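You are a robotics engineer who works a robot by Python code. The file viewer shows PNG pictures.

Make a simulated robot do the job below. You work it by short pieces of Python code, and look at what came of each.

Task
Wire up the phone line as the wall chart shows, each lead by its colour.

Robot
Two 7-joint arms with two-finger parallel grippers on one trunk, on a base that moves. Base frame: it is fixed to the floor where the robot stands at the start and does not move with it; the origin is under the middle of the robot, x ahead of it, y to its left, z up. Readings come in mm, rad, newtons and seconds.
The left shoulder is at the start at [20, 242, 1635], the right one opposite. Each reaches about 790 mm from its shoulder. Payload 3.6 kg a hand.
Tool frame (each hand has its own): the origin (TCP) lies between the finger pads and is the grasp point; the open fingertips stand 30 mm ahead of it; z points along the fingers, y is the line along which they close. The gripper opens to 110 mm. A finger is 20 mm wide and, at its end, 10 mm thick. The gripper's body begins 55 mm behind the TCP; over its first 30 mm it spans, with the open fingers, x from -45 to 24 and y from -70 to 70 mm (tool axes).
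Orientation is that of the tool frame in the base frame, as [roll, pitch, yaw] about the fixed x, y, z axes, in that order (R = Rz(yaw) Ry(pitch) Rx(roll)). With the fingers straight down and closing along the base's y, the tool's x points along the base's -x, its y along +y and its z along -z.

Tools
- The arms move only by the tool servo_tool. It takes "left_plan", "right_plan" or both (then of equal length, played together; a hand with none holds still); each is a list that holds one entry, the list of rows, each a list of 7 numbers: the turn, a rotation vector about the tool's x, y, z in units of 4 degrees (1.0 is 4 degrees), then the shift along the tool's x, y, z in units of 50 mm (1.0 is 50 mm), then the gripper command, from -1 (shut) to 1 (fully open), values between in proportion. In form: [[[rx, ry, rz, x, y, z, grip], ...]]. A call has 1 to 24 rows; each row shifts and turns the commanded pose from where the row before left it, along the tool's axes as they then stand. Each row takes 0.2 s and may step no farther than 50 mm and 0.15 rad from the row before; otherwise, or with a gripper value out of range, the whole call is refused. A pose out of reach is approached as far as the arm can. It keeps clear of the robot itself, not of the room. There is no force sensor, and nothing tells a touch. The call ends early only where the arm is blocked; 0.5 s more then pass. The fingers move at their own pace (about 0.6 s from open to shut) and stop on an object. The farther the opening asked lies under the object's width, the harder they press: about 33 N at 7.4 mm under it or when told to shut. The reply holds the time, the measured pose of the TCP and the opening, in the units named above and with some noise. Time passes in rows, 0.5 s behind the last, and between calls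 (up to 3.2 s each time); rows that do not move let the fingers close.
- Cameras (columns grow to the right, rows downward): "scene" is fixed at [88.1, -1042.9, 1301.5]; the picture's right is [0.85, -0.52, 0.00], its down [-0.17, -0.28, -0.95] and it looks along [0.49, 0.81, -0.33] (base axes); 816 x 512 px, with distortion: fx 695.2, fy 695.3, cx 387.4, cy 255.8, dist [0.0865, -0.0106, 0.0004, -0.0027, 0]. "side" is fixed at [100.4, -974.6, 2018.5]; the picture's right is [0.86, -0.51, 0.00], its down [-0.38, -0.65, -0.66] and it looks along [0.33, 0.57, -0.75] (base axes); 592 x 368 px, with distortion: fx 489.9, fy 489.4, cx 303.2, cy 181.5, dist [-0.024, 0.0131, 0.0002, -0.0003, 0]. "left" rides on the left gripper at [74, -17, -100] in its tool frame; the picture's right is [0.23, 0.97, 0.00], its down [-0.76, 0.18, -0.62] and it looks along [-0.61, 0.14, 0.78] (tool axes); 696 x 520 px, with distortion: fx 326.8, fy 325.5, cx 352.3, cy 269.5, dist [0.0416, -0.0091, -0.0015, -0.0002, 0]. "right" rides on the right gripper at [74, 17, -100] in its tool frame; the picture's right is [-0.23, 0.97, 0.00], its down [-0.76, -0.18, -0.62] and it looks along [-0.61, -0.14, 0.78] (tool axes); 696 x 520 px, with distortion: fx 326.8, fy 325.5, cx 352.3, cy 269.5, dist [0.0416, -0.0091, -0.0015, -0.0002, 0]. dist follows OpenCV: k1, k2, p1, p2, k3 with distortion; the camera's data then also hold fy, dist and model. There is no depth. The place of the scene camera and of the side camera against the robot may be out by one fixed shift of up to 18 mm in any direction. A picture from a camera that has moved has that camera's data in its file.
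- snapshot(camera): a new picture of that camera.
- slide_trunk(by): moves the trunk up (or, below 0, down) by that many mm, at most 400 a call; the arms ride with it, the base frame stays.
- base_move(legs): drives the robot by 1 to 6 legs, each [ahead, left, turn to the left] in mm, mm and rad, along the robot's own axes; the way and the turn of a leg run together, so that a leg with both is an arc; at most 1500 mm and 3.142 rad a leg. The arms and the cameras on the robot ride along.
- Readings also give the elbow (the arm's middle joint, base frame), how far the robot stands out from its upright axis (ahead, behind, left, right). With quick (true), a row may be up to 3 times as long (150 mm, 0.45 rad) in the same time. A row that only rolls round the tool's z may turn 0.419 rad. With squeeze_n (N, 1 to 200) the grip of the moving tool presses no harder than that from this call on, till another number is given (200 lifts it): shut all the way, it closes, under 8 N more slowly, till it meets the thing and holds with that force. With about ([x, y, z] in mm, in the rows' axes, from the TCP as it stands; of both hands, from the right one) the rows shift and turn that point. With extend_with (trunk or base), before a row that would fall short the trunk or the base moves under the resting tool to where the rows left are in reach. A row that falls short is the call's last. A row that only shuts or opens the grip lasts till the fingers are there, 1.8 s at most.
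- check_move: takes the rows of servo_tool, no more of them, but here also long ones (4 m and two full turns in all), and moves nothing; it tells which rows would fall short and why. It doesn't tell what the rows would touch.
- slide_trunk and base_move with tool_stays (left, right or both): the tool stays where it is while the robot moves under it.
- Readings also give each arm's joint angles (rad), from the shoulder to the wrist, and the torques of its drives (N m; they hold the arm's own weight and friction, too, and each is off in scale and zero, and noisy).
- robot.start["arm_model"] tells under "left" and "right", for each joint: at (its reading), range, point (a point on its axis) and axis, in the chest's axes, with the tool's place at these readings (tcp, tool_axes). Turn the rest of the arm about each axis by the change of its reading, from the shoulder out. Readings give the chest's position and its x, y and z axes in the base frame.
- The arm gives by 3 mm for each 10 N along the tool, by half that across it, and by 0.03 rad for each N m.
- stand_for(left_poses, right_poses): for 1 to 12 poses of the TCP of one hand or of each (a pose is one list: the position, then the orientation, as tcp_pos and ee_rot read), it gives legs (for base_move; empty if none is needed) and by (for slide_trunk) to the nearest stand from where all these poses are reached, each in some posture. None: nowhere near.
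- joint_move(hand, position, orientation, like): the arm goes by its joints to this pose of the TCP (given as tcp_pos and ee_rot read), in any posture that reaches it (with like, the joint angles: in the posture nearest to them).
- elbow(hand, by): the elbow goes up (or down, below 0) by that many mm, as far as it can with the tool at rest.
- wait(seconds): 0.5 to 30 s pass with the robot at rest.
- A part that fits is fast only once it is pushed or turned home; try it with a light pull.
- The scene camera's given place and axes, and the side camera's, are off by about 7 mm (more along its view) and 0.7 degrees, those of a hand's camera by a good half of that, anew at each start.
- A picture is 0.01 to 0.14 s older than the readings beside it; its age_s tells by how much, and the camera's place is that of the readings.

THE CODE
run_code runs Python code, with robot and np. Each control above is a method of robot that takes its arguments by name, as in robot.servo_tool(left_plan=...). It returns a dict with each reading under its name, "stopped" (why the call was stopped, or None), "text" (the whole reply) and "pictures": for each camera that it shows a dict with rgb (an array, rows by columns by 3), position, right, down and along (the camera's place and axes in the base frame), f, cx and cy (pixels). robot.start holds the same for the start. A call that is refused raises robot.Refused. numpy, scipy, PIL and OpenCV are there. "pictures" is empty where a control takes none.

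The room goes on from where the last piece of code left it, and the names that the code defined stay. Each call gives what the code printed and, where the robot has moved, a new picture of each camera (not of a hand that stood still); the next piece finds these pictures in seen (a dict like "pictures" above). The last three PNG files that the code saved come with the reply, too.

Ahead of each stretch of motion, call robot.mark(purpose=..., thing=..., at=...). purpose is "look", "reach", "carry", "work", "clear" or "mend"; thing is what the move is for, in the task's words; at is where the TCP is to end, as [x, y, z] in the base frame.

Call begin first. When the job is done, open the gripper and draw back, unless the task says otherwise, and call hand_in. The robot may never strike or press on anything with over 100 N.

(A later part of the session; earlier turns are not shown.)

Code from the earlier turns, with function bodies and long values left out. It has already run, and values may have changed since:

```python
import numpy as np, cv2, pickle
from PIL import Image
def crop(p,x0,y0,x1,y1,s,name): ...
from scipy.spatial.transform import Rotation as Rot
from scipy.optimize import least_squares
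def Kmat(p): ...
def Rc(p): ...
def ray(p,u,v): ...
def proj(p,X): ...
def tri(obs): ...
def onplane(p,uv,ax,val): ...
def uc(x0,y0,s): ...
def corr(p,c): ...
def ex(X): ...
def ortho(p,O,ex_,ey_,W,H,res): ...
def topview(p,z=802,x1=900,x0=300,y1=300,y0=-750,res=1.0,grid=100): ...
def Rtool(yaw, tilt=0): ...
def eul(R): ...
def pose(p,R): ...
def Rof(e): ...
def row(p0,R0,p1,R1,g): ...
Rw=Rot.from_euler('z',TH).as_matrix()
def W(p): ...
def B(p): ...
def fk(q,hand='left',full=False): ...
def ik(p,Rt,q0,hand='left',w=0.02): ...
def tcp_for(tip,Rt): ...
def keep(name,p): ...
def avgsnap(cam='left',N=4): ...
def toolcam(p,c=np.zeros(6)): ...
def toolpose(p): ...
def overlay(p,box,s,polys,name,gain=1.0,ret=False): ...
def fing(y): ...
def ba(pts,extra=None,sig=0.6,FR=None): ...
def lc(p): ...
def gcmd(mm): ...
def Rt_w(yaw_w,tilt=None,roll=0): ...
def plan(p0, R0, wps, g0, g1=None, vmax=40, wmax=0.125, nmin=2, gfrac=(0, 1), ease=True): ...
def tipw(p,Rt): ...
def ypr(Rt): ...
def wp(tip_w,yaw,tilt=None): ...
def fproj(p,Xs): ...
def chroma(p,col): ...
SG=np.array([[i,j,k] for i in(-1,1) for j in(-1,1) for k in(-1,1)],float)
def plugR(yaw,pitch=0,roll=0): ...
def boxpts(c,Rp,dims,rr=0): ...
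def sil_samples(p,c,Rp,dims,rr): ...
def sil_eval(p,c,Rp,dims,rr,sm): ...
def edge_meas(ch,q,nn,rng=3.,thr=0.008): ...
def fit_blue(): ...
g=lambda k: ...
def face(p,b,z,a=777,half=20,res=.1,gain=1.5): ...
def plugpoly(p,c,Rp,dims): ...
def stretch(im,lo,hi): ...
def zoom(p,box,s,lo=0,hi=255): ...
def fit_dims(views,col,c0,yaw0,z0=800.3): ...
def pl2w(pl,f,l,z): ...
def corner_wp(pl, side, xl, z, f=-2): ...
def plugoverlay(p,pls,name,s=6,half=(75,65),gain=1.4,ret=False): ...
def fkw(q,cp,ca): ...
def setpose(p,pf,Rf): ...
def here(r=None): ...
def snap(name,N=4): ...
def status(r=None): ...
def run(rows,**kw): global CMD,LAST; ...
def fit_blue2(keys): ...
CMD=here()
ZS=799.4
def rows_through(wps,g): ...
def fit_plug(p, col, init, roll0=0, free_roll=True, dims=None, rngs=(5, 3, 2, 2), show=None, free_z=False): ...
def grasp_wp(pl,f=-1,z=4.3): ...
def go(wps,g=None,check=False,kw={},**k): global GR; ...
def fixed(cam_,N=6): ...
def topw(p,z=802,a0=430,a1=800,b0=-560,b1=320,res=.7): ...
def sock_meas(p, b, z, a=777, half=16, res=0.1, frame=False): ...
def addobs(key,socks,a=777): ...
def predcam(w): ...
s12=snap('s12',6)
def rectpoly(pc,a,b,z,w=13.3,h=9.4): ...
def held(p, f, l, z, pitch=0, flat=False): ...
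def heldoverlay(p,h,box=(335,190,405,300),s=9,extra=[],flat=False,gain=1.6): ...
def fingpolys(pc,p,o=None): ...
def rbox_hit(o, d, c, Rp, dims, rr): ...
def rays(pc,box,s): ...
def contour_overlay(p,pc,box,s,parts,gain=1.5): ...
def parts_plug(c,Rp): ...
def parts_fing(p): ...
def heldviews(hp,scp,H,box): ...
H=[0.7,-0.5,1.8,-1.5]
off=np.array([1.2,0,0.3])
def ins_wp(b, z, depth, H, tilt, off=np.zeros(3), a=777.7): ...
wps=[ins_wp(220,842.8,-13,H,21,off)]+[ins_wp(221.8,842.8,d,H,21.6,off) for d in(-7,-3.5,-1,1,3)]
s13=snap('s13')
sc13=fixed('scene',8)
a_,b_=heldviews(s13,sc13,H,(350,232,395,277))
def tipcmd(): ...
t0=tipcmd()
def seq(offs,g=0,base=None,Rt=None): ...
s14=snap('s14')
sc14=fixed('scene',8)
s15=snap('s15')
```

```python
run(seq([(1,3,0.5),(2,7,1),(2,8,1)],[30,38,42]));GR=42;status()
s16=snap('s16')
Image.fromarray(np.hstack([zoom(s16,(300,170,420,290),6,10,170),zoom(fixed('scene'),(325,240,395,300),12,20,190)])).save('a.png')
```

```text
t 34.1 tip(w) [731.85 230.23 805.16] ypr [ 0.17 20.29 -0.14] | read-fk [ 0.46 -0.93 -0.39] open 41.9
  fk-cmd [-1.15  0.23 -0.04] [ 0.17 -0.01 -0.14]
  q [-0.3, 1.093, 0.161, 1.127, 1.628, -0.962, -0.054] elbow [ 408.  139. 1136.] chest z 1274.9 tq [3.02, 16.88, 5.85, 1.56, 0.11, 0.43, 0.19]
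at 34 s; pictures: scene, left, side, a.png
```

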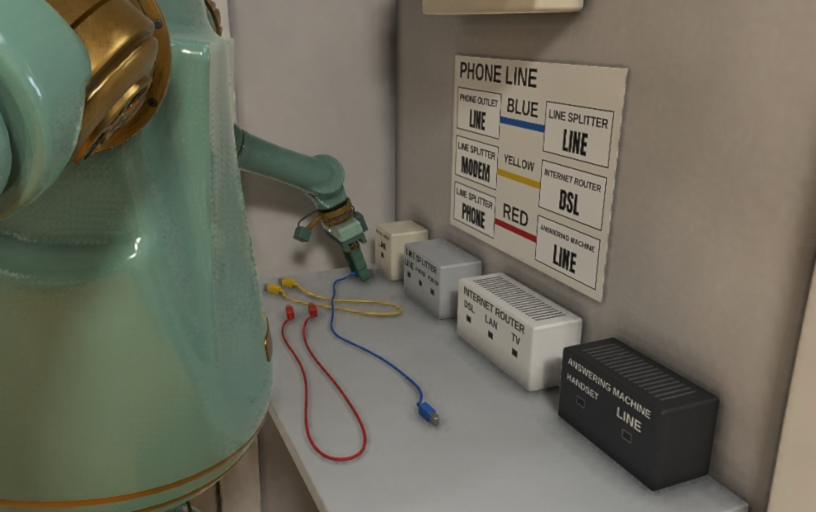

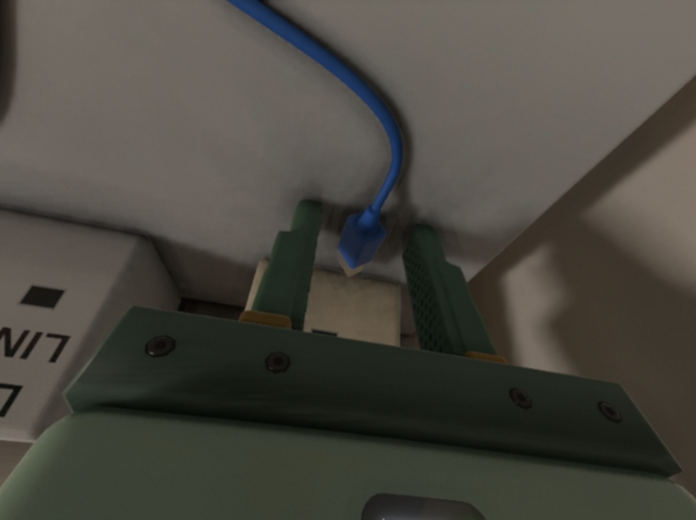

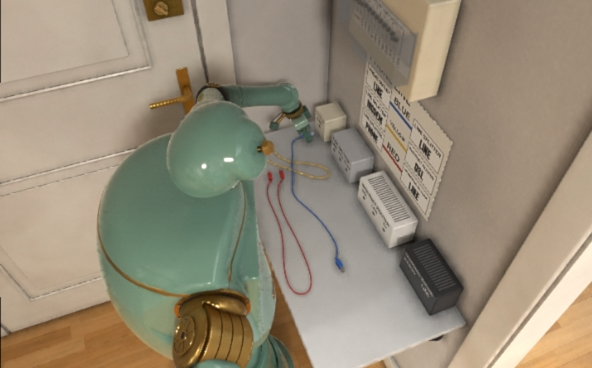

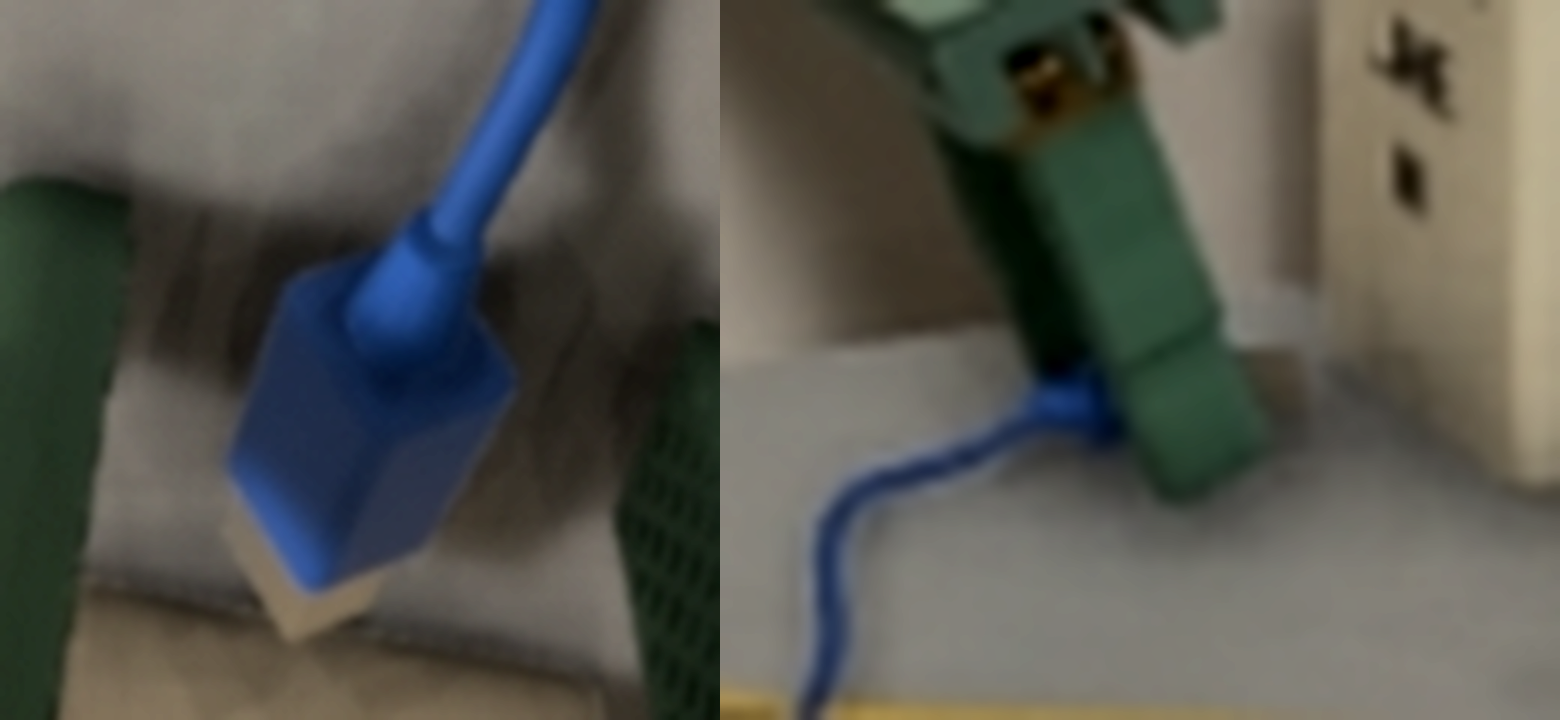

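```python
BDF=[24.3,15.2,12.3]   # flat: length, width, height
def lowest(Rp):
    a=(SG*(np.array(BDF)/2-1.2))@Rp.T;b=(SG*(np.array([14,11.4,8.2])/2-1.2)+[BDF[0]/2+7,0,0])@Rp.T
    return min(a[:,2].min(),b[:,2].min())-1.2
def fit6(views,col,init,rngs=(5,3,2,2),show=None,rest=True,zs=None,bias=.35,thr=.004):
    # init: a,b,yaw,pitch,roll (0 flat; 90 on its side; below 90 = top leaning left)
    zs=zs or ZS
    chs=[chroma(p,col) for p in views];pcs=[lc(p) if p.get('name')=='left' else p for p in views]
    def mod(t):
        Rp=plugR(t[2],t[3],t[4]);return B([t[0],t[1],zs-lowest(Rp)+t[5]]),Rp,BDF,1.2
    th=np.array(list(init)+[0]*(6-len(init)),float);th0=th.copy()
    for rng in rngs:
        ob=[]
        for pc,ch in zip(pcs,chs):
            sm=sil_samples(pc,*mod(th));q,nn=sil_eval(pc,*mod(th),sm);m=edge_meas(ch,q,nn,rng,thr=thr);ok=~np.isnan(m[:,0])
            if ok.sum():ob.append((pc,np.array(sm)[ok],m[ok]))
        def f(t):
            r=[(t[3]-th0[3])/5,(t[4]-th0[4])/20,(t[2]-th0[2])/20,(t[0]-th0[0])/15,(t[1]-th0[1])/15,(t[5]-th0[5])/(.01 if rest else 3)]
            for pc,sm,m in ob:
                q,nn=sil_eval(pc,*mod(t),sm);r+=list((((m-q)*nn).sum(1)-bias)/.5)
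            return np.array(r)
        s=least_squares(f,th,loss='soft_l1');th=s.x
    c,Rp,_,_=mod(th)
    if show:
        ims=[]
        for p,pc in zip(views,pcs):
            u=proj(pc,c).astype(int);hand=p.get('name')=='left';hw=48 if hand else 24;u=np.clip(u,hw,[p['rgb'].shape[1]-hw,p['rgb'].shape[0]-hw])
            pr=[(c,Rp,BDF,1.2),(c+Rp@[BDF[0]/2+5.5,0,0],Rp,[17,11.4,8.2],1.2)]
            ims.append(contour_overlay(p,pc,(u[0]-hw,u[1]-hw,u[0]+hw,u[1]+hw),6 if hand else 12,pr,1.6))
        Image.fromarray(np.hstack(ims)).save(show)
    print('centre',W(c),'yaw,pitch,roll',th[2:5],'res',np.round(np.median(np.abs(s.fun))*.5,2),[len(o[1]) for o in ob])
    return c,Rp,th
ZS=799.0
c,Rp,th=fit6([s16],'b',[734,229,0,-6,52],show='a.png')
c,Rp,th=fit6([s16],'b',[732,229,-3,-12,52],show='b.png')
```

```text
centre [735.69 229.   808.29] yaw,pitch,roll [-3.27 -0.   53.27] res 0.31 [66]
centre [735.68 229.   808.29] yaw,pitch,roll [-3.25 -0.03 53.25] res 0.31 [66]
at 34 s; pictures: a.png, b.png
```

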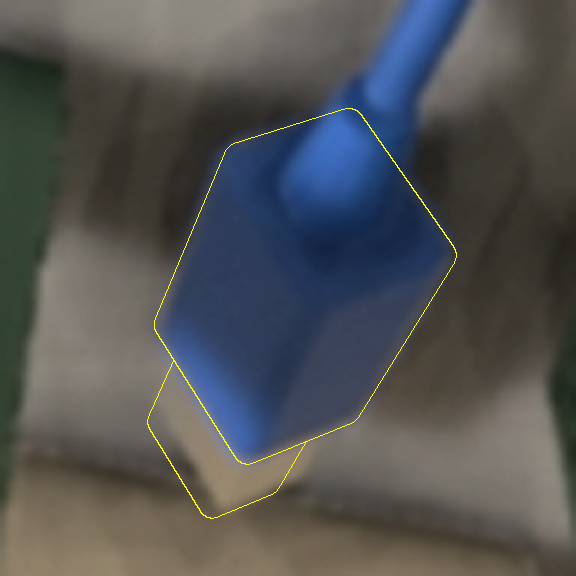

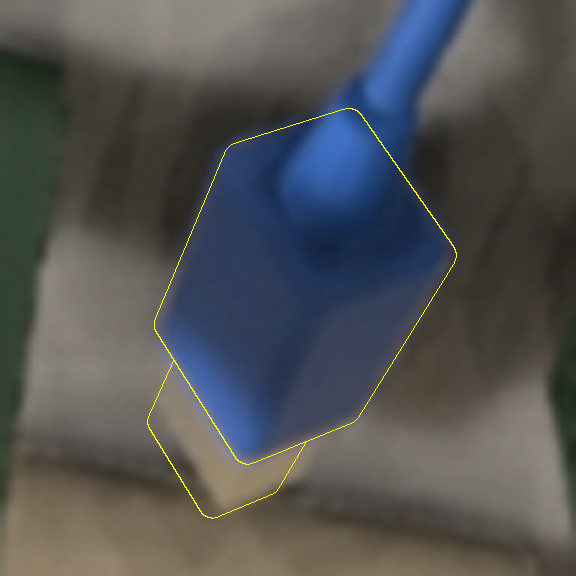

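```python
sc16=fixed('scene',8)
SCO=dict(sc16);SCO['cx']+=0.3
Xb,r_=tri([(SCO,(350.8,273.7)),(lc(s16),(374.1,208.2))]);print('boot end',W(Xb),r_)
c,Rp,th=fit6([s16],'b',[733,229,0,-5,53,1],rest=False,show='a.png')
print(W(c+Rp@[-22,0,0]),W(c+Rp@[26,0,0]))
overlay(sc16,(335,250,385,295),14,[(proj(SCO,c+Rp@[-22,0,0]),(255,0,0)),(plugpoly(SCO,c+Rp@[19,0,0],Rp,[14,11.4,8.2]),(0,255,255)),(plugpoly(SCO,c,Rp,BDF),(255,255,0))],'b.png',1.4)
```

```text
boot end [711.23 229.12 808.94] [array([ 0.2, -0.3]), array([ 0.4, -1.9])]
centre [739.5  229.67 805.26] yaw,pitch,roll [-3.59  3.7  53.39] res 0.17 [62]
[717.59 231.05 803.84] [765.4  228.05 806.94]
at 34 s; pictures: a.png, b.png
```

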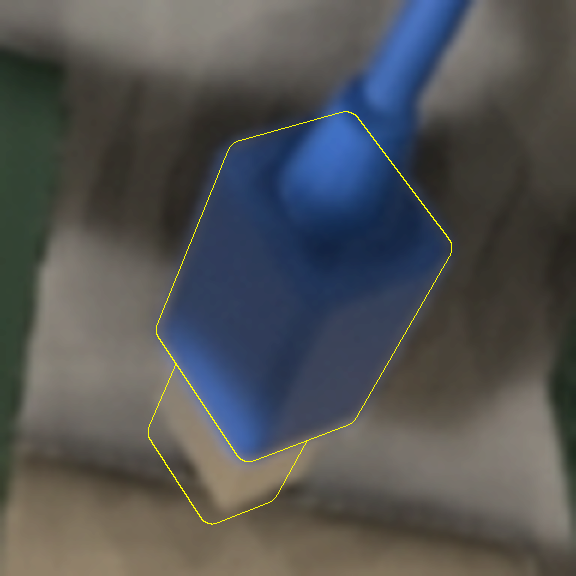

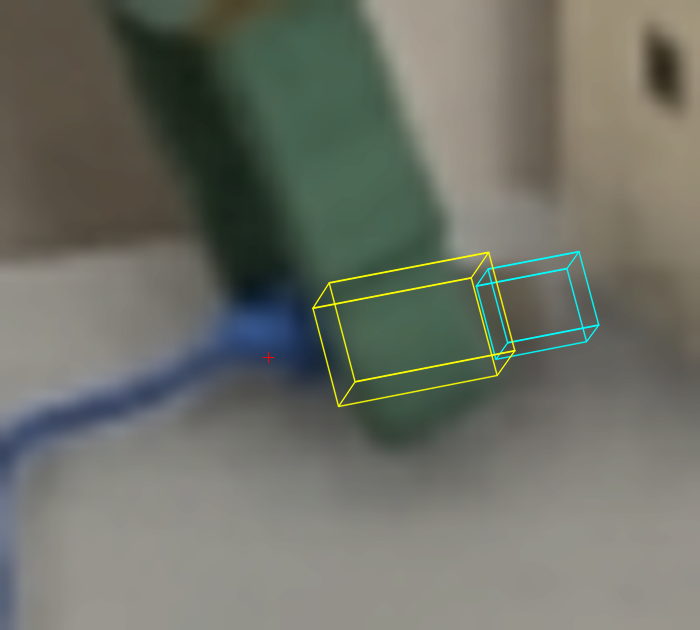

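```python
TILT=10
def Rh(yaw,rho,tilt): return Rw@Rot.from_euler('ZXY',[yaw,rho,-tilt],degrees=True).as_matrix()@np.diag([-1.,1,-1])
def cage_wp(Q,side,xl,z,o,rho,tilt=None,f=-9.5):
    # Q=(a,b,yaw): point of the pivot line abreast of the plug's middle; (xl,z): leading finger's low inner corner
    Rt=Rh(Q[2],side*rho,TILT if tilt is None else tilt);C=B(pl2w(Q,f,side*xl,z))
    return (C-Rt@[9.75,side*o/2,30],Rt)
def arc_pt(th,delta,th0,c=4.):
    v=np.array([-(c-1.2),14.0]);r_=np.linalg.norm(v);an=np.radians(th)+np.arctan2(v[0],v[1])
    x_=1.2*np.radians(th-th0)+r_*np.sin(an);z_=1.2+r_*np.cos(an)
    dn=min(an,np.radians(20))
    return x_-delta*np.sin(dn),z_-delta*np.cos(dn)
def dgrip(rel,c=4.): r_=np.radians(rel);return (11.1-c)*np.cos(r_)+14*np.sin(r_)+1.2
ZS=799.7
Q=[734.3+0.8,229.1-0.2,-1]
ks=[(18,11,34,8,17),(13.5,17,26,17,13),(7.6,16.8,18,24,10)]
wps=[cage_wp(Q,1,*k) for k in ks]
robot.mark(purpose="work",thing="blue lead's first plug: roll it flat",at=[float(a) for a in cage_wp(Q,1,15,2,15,0)[0]])
def dense(wps,gs,wmax=.13):
    out=[];go_=[];p,Rr_=CMD
    for (p1,R1),g_ in zip(wps,gs):
        rv=Rot.from_matrix(Rr_.T@R1).as_rotvec();n_=int(np.ceil(max(np.linalg.norm(rv)/wmax,np.linalg.norm(p1-p)/45,1e-6)))
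        t0_=p+30*Rr_[:,2];t1_=p1+30*R1[:,2]
        for i in range(1,n_+1):
            Ri=Rr_@Rot.from_rotvec(rv*i/n_).as_matrix();out.append((t0_+(t1_-t0_)*i/n_-30*Ri[:,2],Ri));go_.append(g_)
        p,Rr_=p1,R1
    return rows_through(out,go_)
rows=dense(wps,[k[2] for k in ks],.1);print(len(rows),robot.check_move(left_plan=[rows])['text'])
run(rows);GR=18;status()
s17=snap('s17')
c,Rp,th=fit6([s17],'b',[734,229,-1,0,53],show='a.png')
Image.fromarray(np.hstack([zoom(s17,(320,160,420,280),6,10,170),zoom(fixed('scene'),(325,240,395,300),12,20,190)])).save('b.png')
```

```text
6 every row is in reach
t 35.8 tip(w) [733.42 227.17 813.14] ypr [-4.83  8.98 24.14] | read-fk [ 1.4   0.25 -0.58] open 19.0
  fk-cmd [-1.76 -0.42 -1.24] [ 0.27 -0.15 -0.19]
  q [-0.133, 1.148, -0.133, 1.342, 1.066, -1.236, 0.611] elbow [ 436.  137. 1139.] chest z 1274.9 tq [5.44, 15.54, 5.7, 1.08, -0.23, -0.1, 0.12]
centre [733.77 228.87 809.56] yaw,pitch,roll [-1.87 -3.1  54.51] res 0.29 [55]
at 36 s; pictures: scene, left, side, a.png, b.png
```

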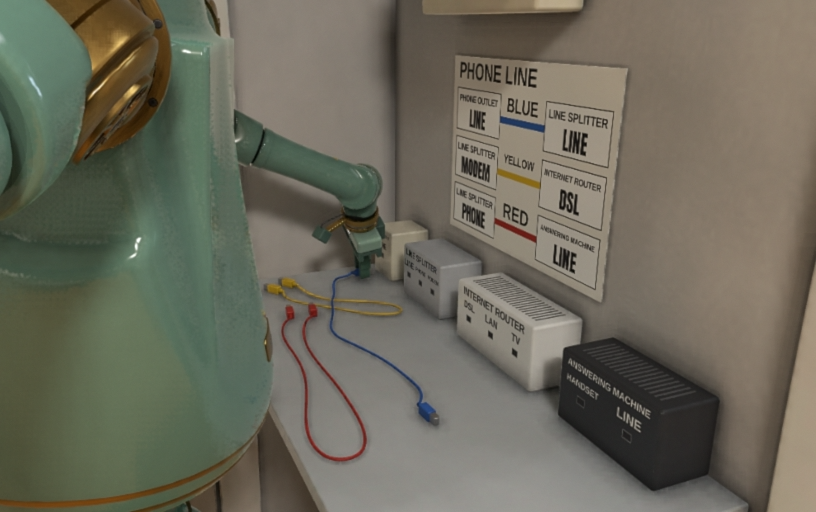

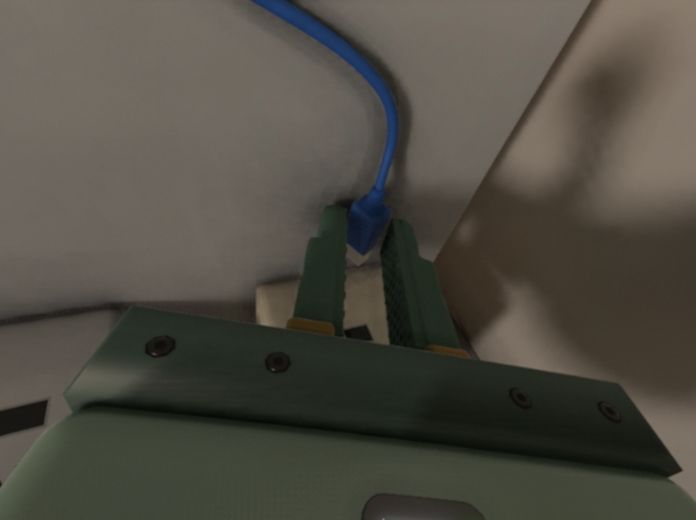

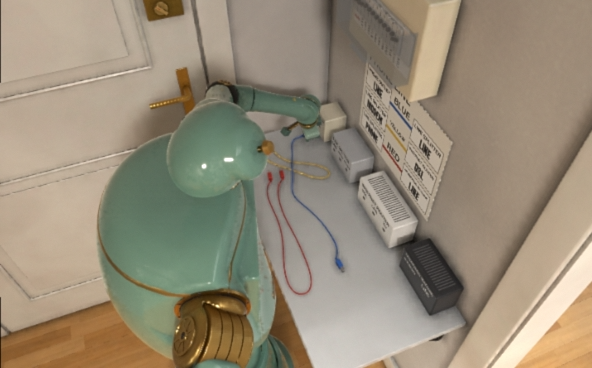

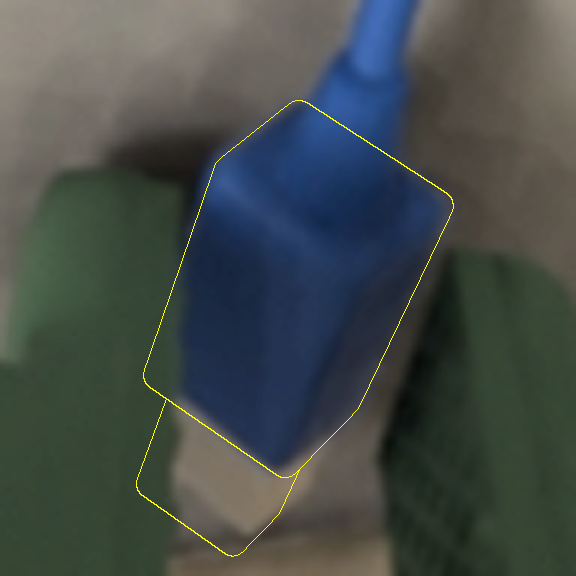

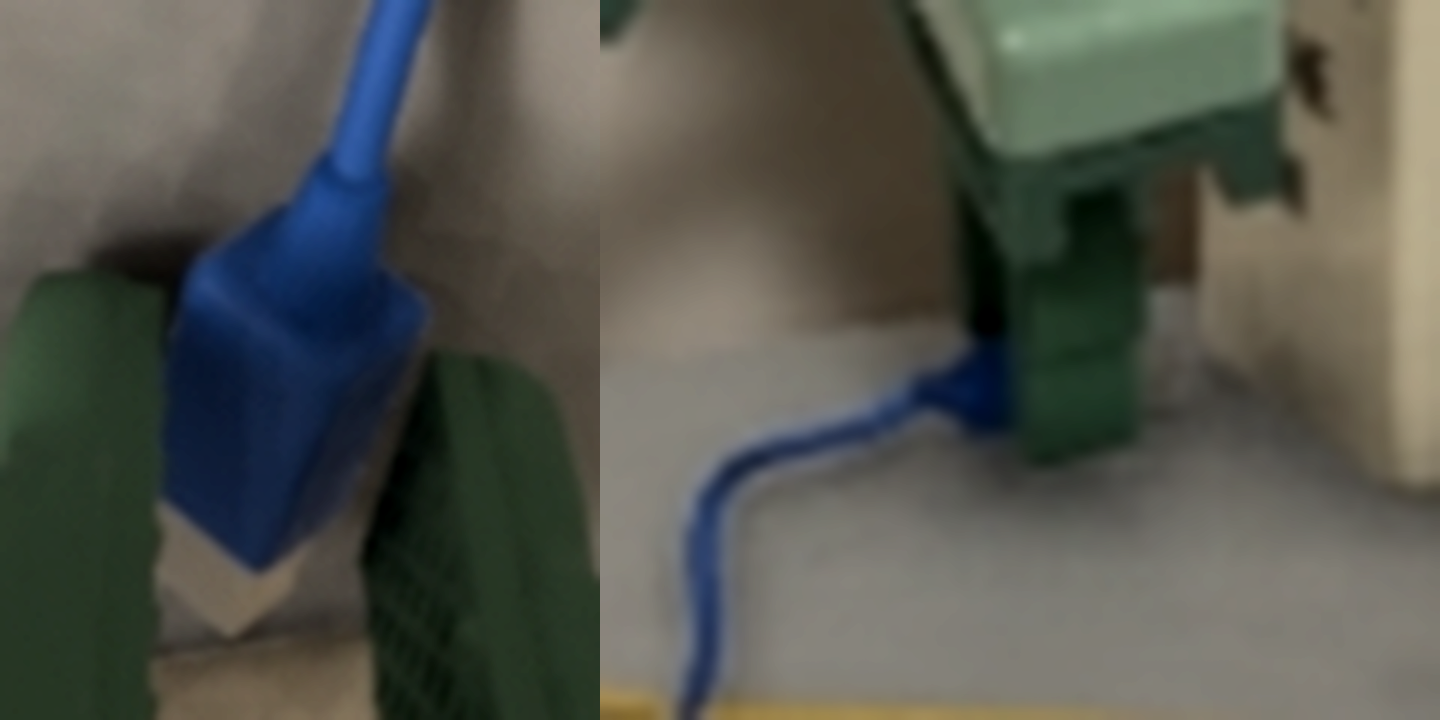

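```python
Q=[735.0,228.9,-1]
ks=[(*arc_pt(37,0.2,37),18,24),(*arc_pt(41,1.5,37),18,23.5),(*arc_pt(47,1.6,37),17.6,23)]
wps=[cage_wp(Q,1,*k) for k in ks]
run(rows_through(wps+wps[-1:],[18,18,18,0]),squeeze_n=4);GR=0;status()
s18=snap('s18')
c,Rp,th=fit6([s18],'b',[734,230,-1,0,43],show='a.png')
Image.fromarray(np.hstack([zoom(s18,(320,160,420,280),6,10,170),zoom(fixed('scene'),(325,240,395,300),12,20,190)])).save('b.png')
```

```text
t 37.3 tip(w) [734.62 228.47 809.17] ypr [-4.74  9.12 23.1 ] | read-fk [ 0.61 -1.89 -0.41] open 15.4
  fk-cmd [-0.47  0.34  0.06] [ 0.2  -0.07 -0.21]
  q [-0.117, 1.138, -0.136, 1.312, 1.08, -1.216, 0.572] elbow [ 436.  135. 1136.] chest z 1274.9 tq [5.12, 15.07, 5.49, 0.71, -0.39, 0.13, 0.13]
centre [734.77 228.35 808.7 ] yaw,pitch,roll [-5.07  2.48 27.36] res 0.4 [50]
at 37 s; pictures: scene, left, side, a.png, b.png
```

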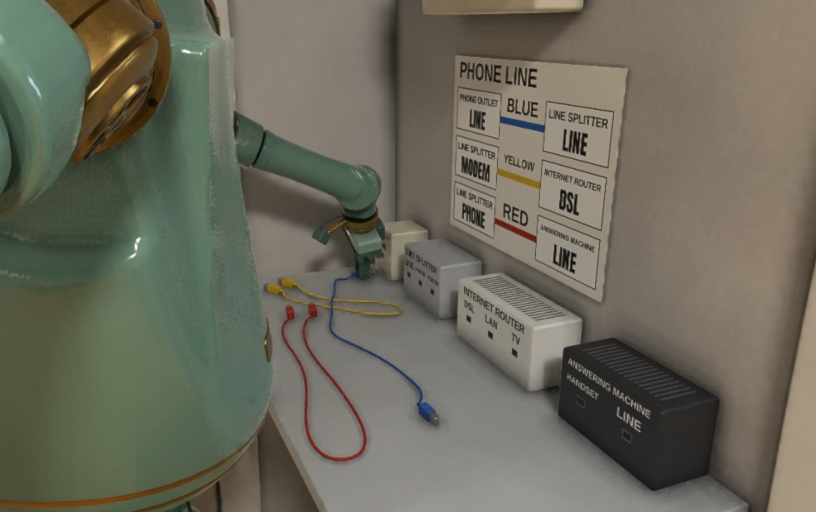

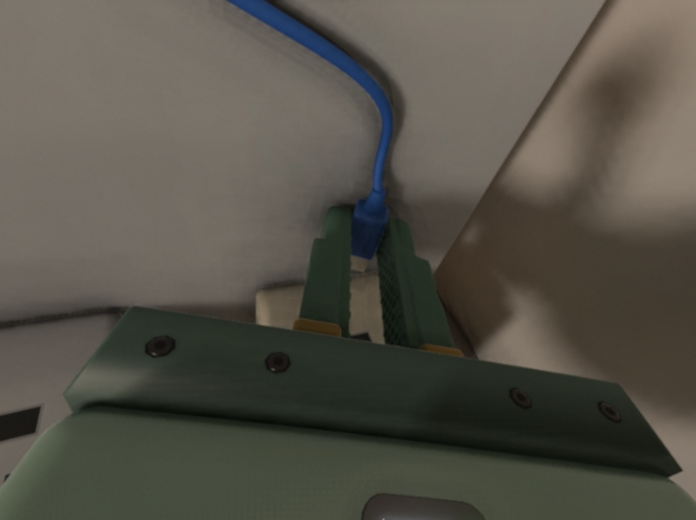

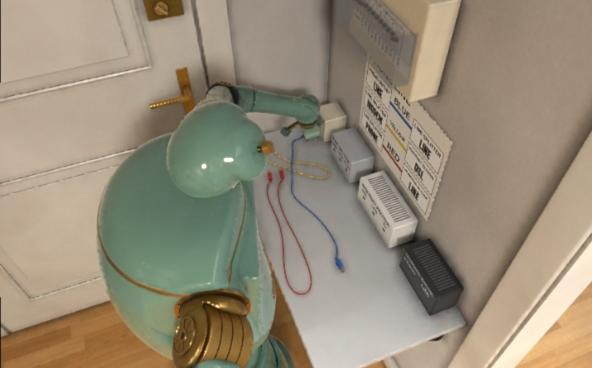

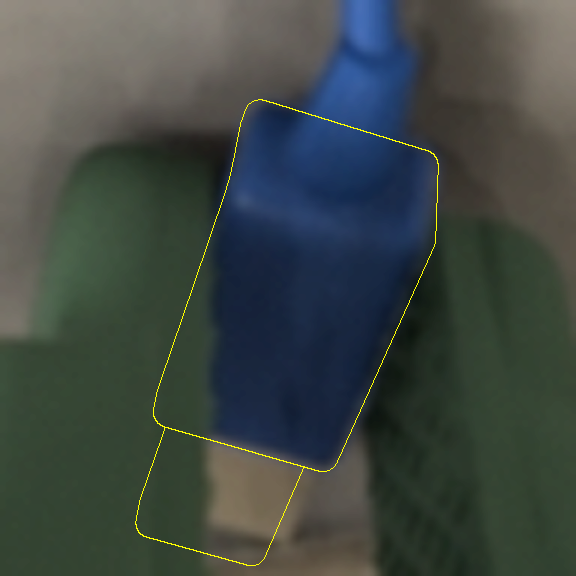

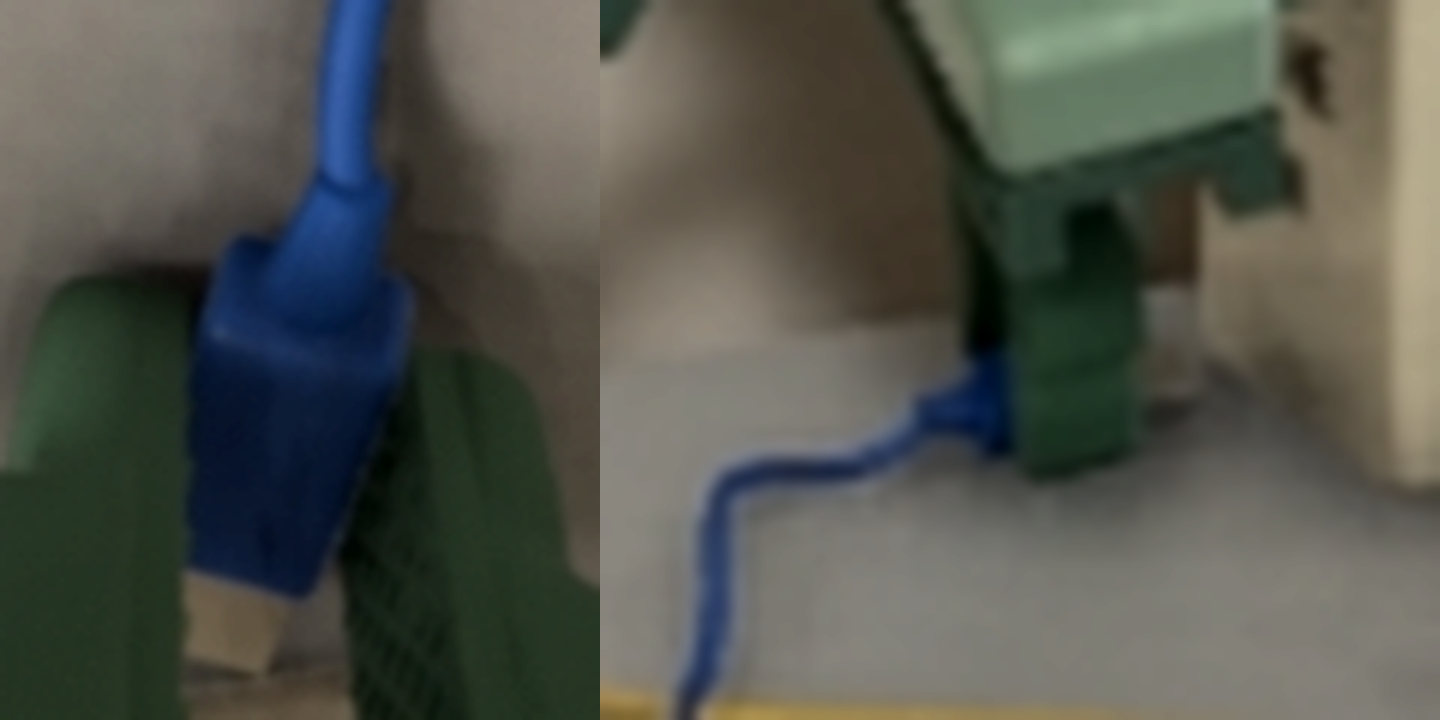

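```python
def tip_wp(pl,f,l,z,rho=0,tilt=None):
    Rt=Rh(pl[2],rho,TILT if tilt is None else tilt);return (B(pl2w(pl,f,l,z))-30*Rt[:,2],Rt)
pl=[735.0,228.4,0]
wps=[tip_wp(pl,0,0.3,7.5,16),tip_wp(pl,0,1,5.6,9),tip_wp(pl,0,1.6,4,3),tip_wp(pl,0,2,2.9,0),tip_wp(pl,0,2,2.5,0)]
run(rows_through(wps,0));status()
run(rows_through([CMD],0),squeeze_n=200);status()
s19=snap('s19');sc19=fixed('scene')
c,Rp,th=fit6([s19],'b',[734,230,0,0,0],show='a.png')
Image.fromarray(np.hstack([zoom(s19,(320,160,420,280),6,10,170),zoom(sc19,(325,240,395,300),12,20,190)])).save('b.png')
```

```text
t 38.6 tip(w) [734.34 230.75 803.61] ypr [-0.12 10.1  -0.1 ] | read-fk [ 1.03 -0.79 -1.15] open 14.7
  fk-cmd [-0.66  0.35  1.41] [-0.12  0.1  -0.1 ]
  q [-0.007, 1.098, -0.024, 0.967, 1.634, -1.234, 0.017] elbow [ 449.  126. 1129.] chest z 1275.0 tq [4.26, 16.53, 4.32, 1.76, 0.17, 0.36, 0.18]
t 39.2 tip(w) [734.34 230.54 802.83] ypr [-0.05 10.19 -0.23] | read-fk [ 1.07 -0.64 -0.46] open 13.6
  fk-cmd [-0.66  0.14  0.63] [-0.05  0.19 -0.23]
  q [-0.007, 1.096, -0.023, 0.965, 1.635, -1.232, 0.014] elbow [ 449.  126. 1129.] chest z 1275.0 tq [4.09, 16.28, 4.58, 1.75, 0.17, 0.3, 0.18]
centre [734.15 229.81 806.56] yaw,pitch,roll [0.47 0.   6.67] res 0.26 [31]
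at 39 s; pictures: scene, left, side, a.png, b.png
```

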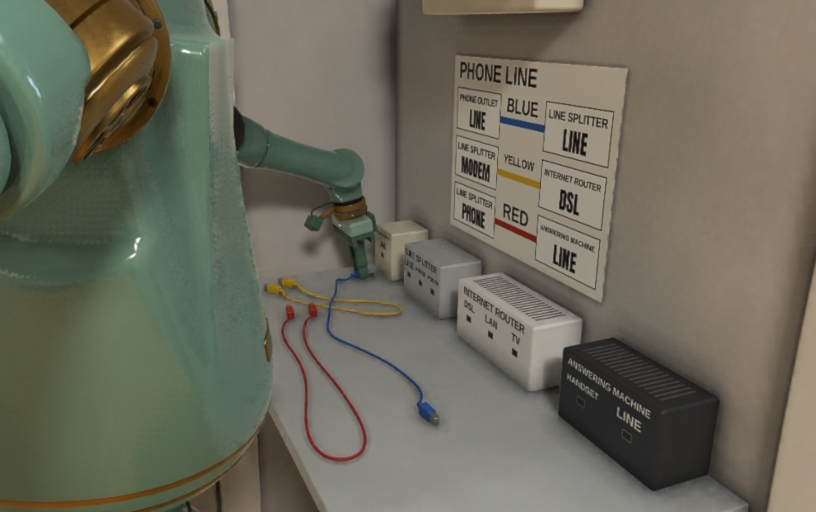

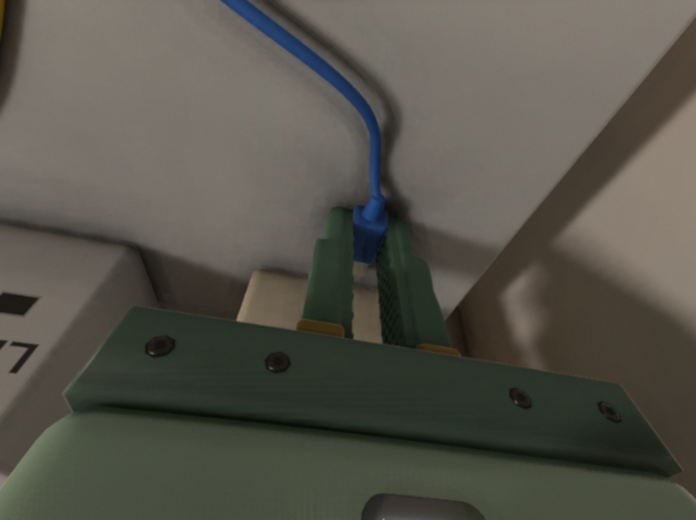

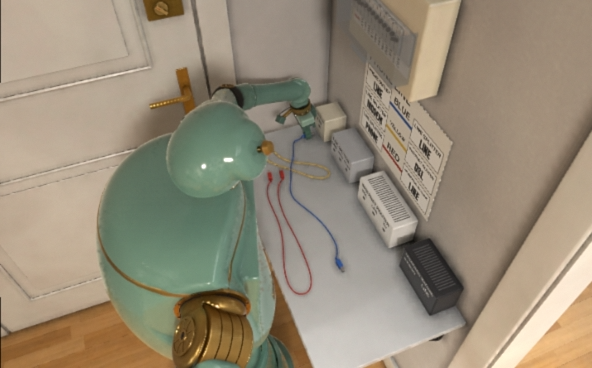

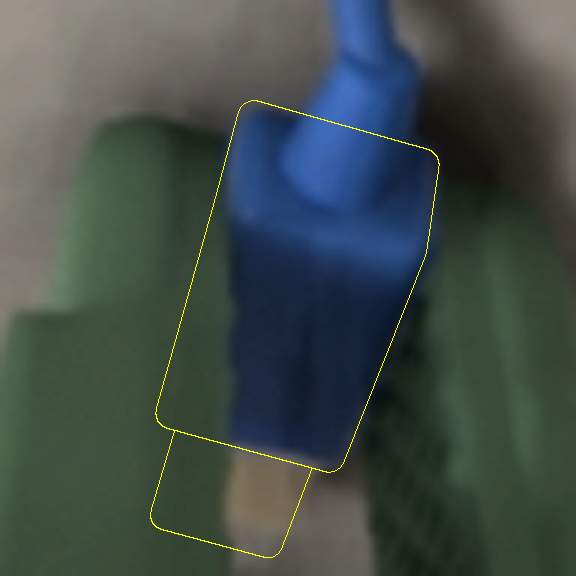

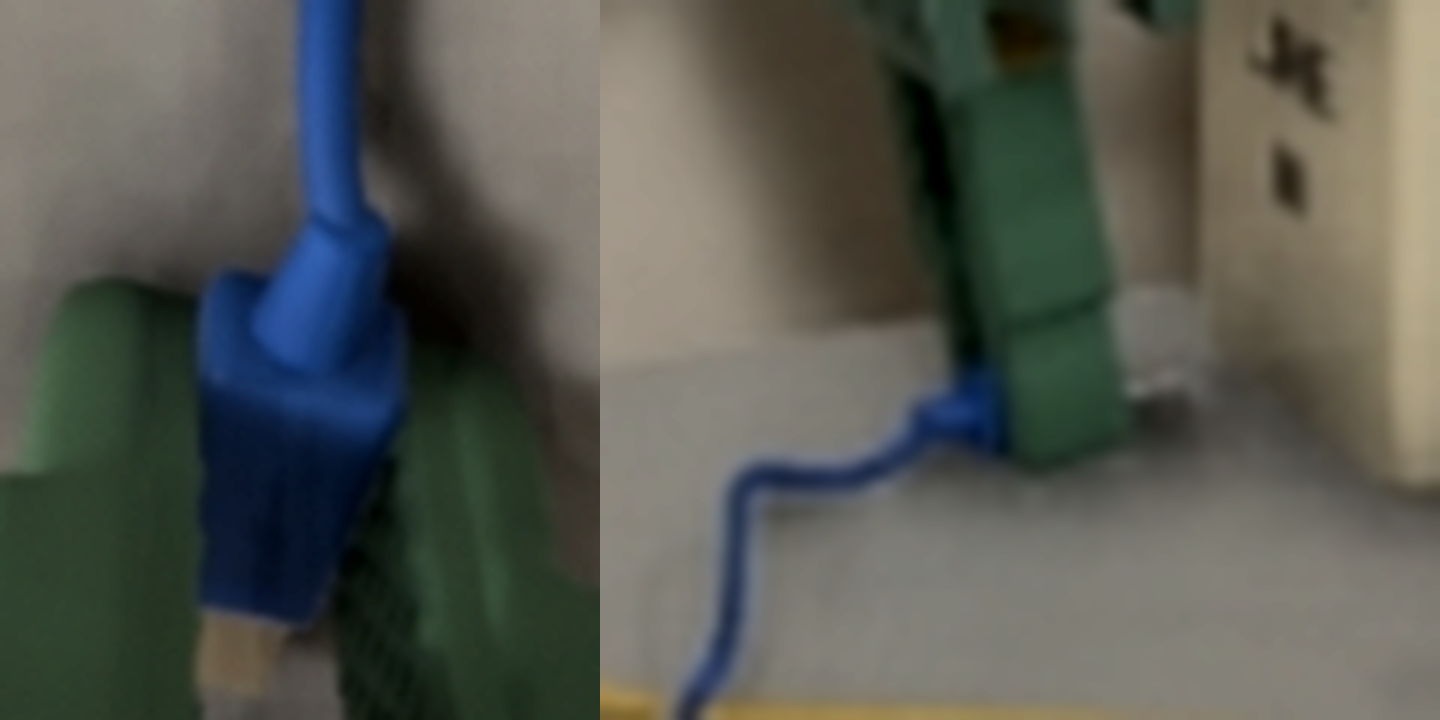

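```python
robot.mark(purpose="carry",thing="blue lead's first plug to the phone outlet LINE",at=[float(a) for a in wp([765,222,841],0)[0]])
go([wp([735,227,828],0),wp([741,220,842],0)],vmax=16)
s20=snap('s20',8);sc20=fixed('scene',12)
Image.fromarray(np.hstack([zoom(s20,(335,195,405,315),7,10,150),zoom(sc20,(340,230,400,286),15,20,170)])).save('a.png')
```

```text
t 40.4 tip(w) [741.09 219.8  842.1 ] ypr [-0.08 10.1  -0.06] | read-fk [-0.93 -0.39 -0.73] open 13.6
  fk-cmd [ 0.09 -0.2   0.1 ] [-0.08  0.1  -0.06]
  q [-0.129, 1.194, 0.035, 1.129, 1.695, -1.271, 0.154] elbow [ 441.  141. 1156.] chest z 1274.9 tq [5.42, 17.5, 5.78, 0.85, 0.15, 0.16, 0.14]
at 40 s; pictures: scene, left, side, a.png
```

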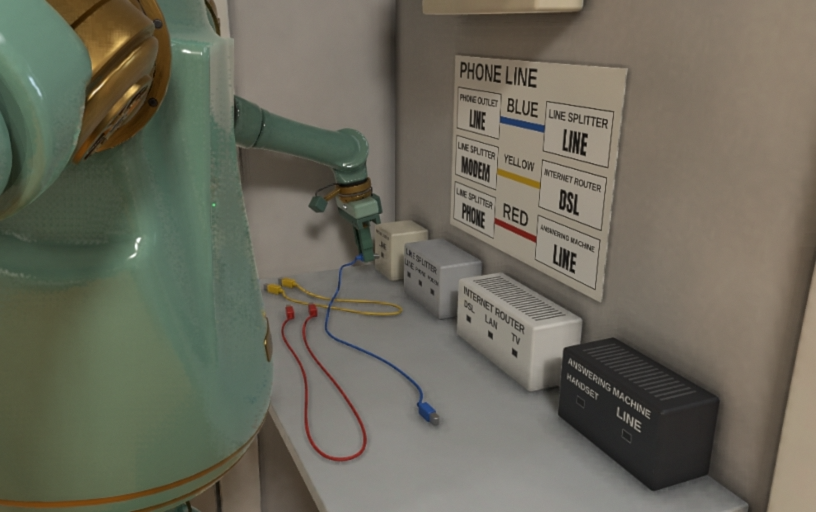

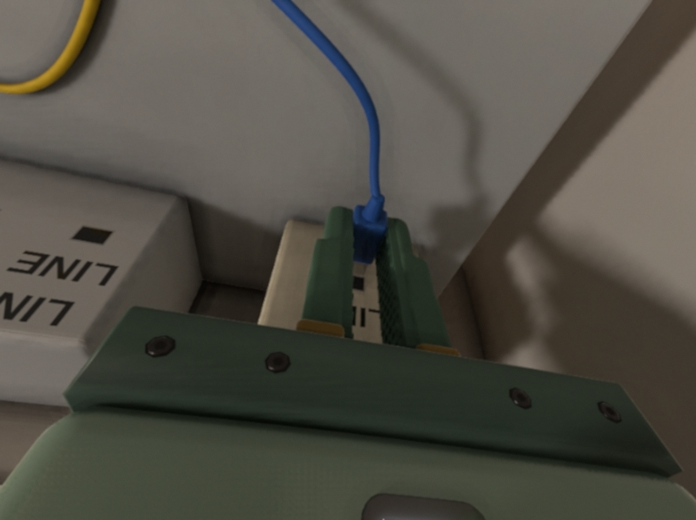

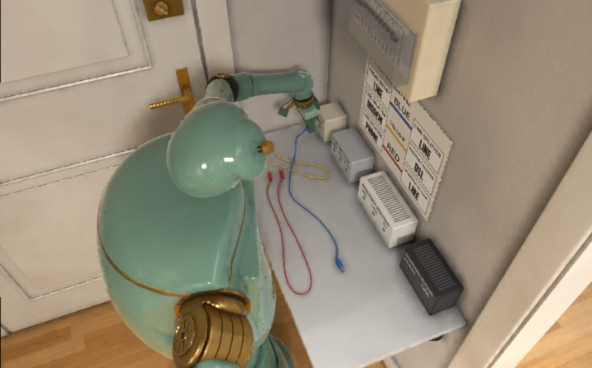

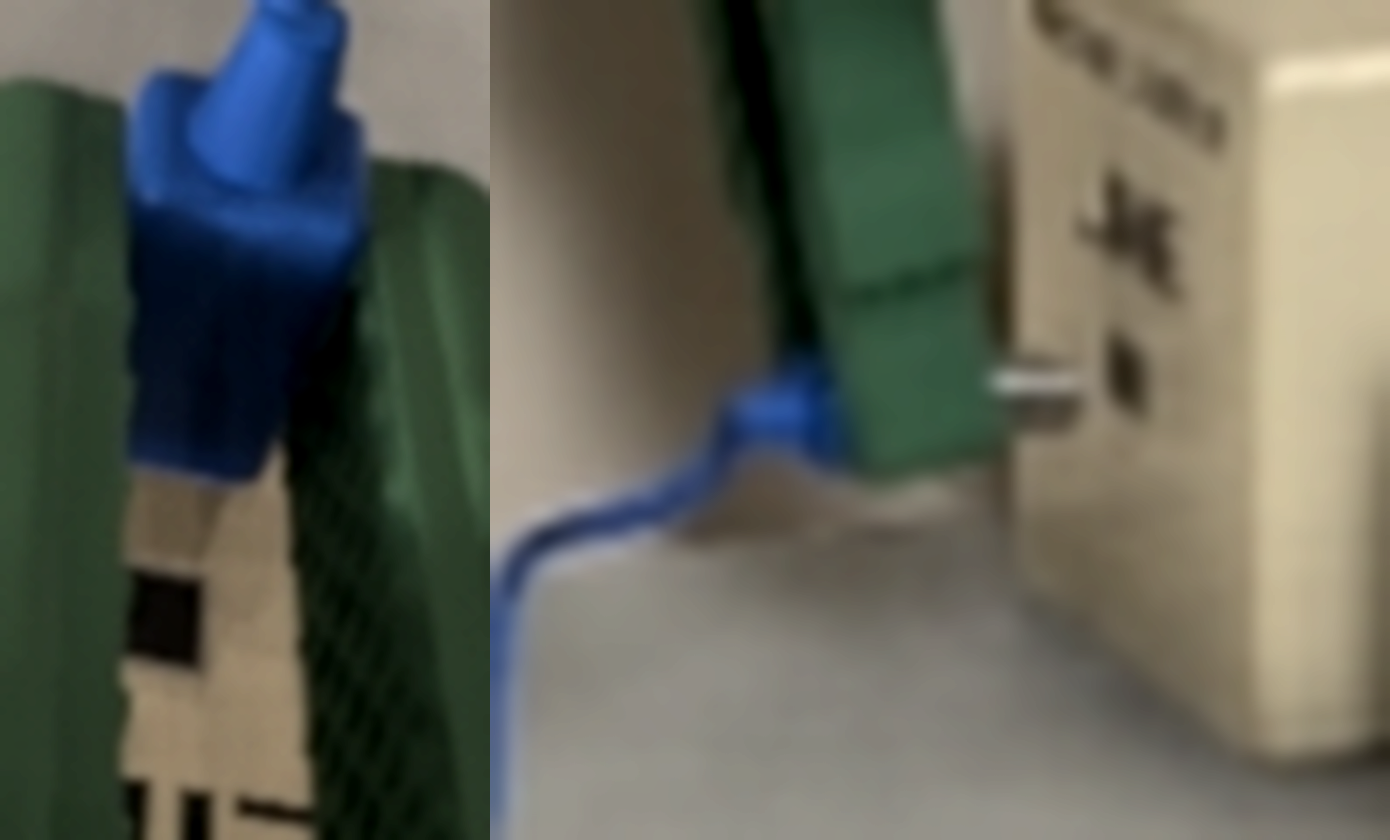

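```python
u0=proj(sc20,B([730,220,844]));print('per mm a',(proj(sc20,B([770,220,844]))-u0)/40,'b',proj(sc20,B([730,221,844]))-u0,'z',proj(sc20,B([730,220,845]))-u0)
def held2(p,f,l,z,pitch,tilt=10):
    Rp=p['tR']@np.diag([-1.,1,-1])@Rot.from_euler('y',tilt,degrees=True).as_matrix()
    return p['tp']+30*p['tR'][:,2]+Rp@[f,l,z],Rp@Rot.from_euler('y',-pitch,degrees=True).as_matrix()
NDF=[13,11.4,8.2]
def parts_flat(c,Rp): return [(c,Rp,BDF,1.2),(c+Rp@[BDF[0]/2+NDF[0]/2-1.5,0,0],Rp,[NDF[0]+3,NDF[1],NDF[2]],.8)]
def heldviews2(hp,scp,Hs,box,hbox=(335,190,405,295),dsc=(0.6,0.0)):
    rowsi=[]
    for H_ in Hs:
        c,Rp=held2(hp,*H_);pr=parts_flat(c,Rp)+parts_fing(hp)
        i1=contour_overlay(hp,lc(hp),hbox,5,pr,2.0)
        if scp is not None:
            pc=dict(scp);pc['cx']+=dsc[0];pc['cy']+=dsc[1]
            i2=contour_overlay(scp,pc,box,15,pr,1.4);i1=np.hstack([i1,i2])
        rowsi.append(i1)
    return np.hstack(rowsi)
Image.fromarray(heldviews2(s20,sc20,[(-1,-.3,3,0),(-2.5,-.3,3.6,-7)],(350,240,390,275))).save('a.png')
```

```text
per mm a [ 0.46 -0.07] b [-0.18 -0.15] z [-0.01 -0.47]
at 40 s; pictures: a.png
```

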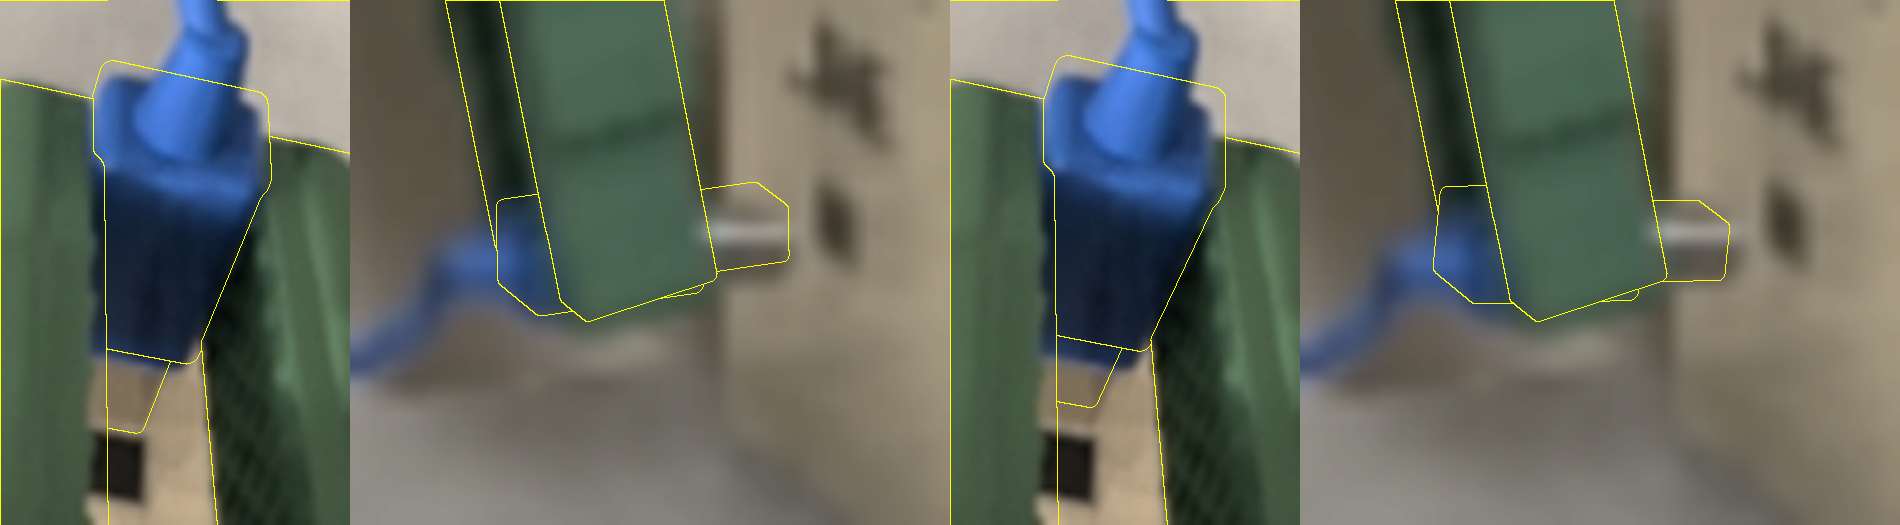

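```python
def hit(p,uv,a):
    o,d=ray(lc(p),*uv);o=W(o);d=W(d);return o+d*(a-o[0])/d[0]
z20=uc(335,195,7)
for a_ in(775.5,777.7):print(a_,hit(s20,z20(204,577),a_),hit(s20,z20(201,668),a_),hit(s12,uc(330,230,10)(358,520),a_),hit(s12,uc(330,230,10)(350,657),a_))
def nose_wp(a,b,z,H,level=0.,yaw=0,tilt0=10,roll=0):
    # hand pose that puts the nose tip at (a,b,z) with the plug pitched by `level`
    tl=tilt0-H[3]+level;Rt=Rh(yaw,roll,tl)
    c,Rp=held2({'tp':np.zeros(3),'tR':Rt},*H,tilt=tilt0);return (B([a,b,z])-(c+Rp@[BDF[0]/2+NDF[0],0,0]),Rt)
H=(-0.5,-0.6,3.9,-7)
AF=775.6
wps=[nose_wp(AF-8,221.2,844.3,H,-4),nose_wp(AF-4.5,221.6,844.4,H,-1)]+[nose_wp(AF+d,221.6,844.4,H,-1) for d in(-2,0,2,4)]
robot.mark(purpose="work",thing="blue plug into the phone outlet LINE",at=[float(a) for a in nose_wp(AF+13,221.6,844.4,H,-1)[0]])
run(rows_through(wps,0));status()
s21=snap('s21',6);sc21=fixed('scene',8)
Image.fromarray(np.hstack([zoom(s21,(335,195,405,315),7,10,150),zoom(sc21,(340,230,400,286),15,20,170)])).save('a.png')
```

```text
775.5 [775.5  228.08 840.06] [775.5  228.03 849.18] [775.5  227.97 839.54] [775.5  228.04 848.6 ]
777.7 [777.7  228.61 838.11] [777.7  228.56 847.38] [777.7  228.46 838.2 ] [777.7  228.53 847.39]
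t 42.0 tip(w) [753.6  221.55 840.14] ypr [ 0.39 15.74 -0.39] | read-fk [ 0.87 -0.27 -0.91] open 13.6
  fk-cmd [-1.76 -0.65 -0.88] [ 0.39 -0.26 -0.39]
  q [-0.169, 1.164, 0.093, 1.133, 1.66, -1.159, 0.093] elbow [ 433.  140. 1148.] chest z 1274.9 tq [6.04, 18.3, 6.63, 1.07, -0.11, 0.8, 0.18]
at 42 s; pictures: scene, left, side, a.png
```

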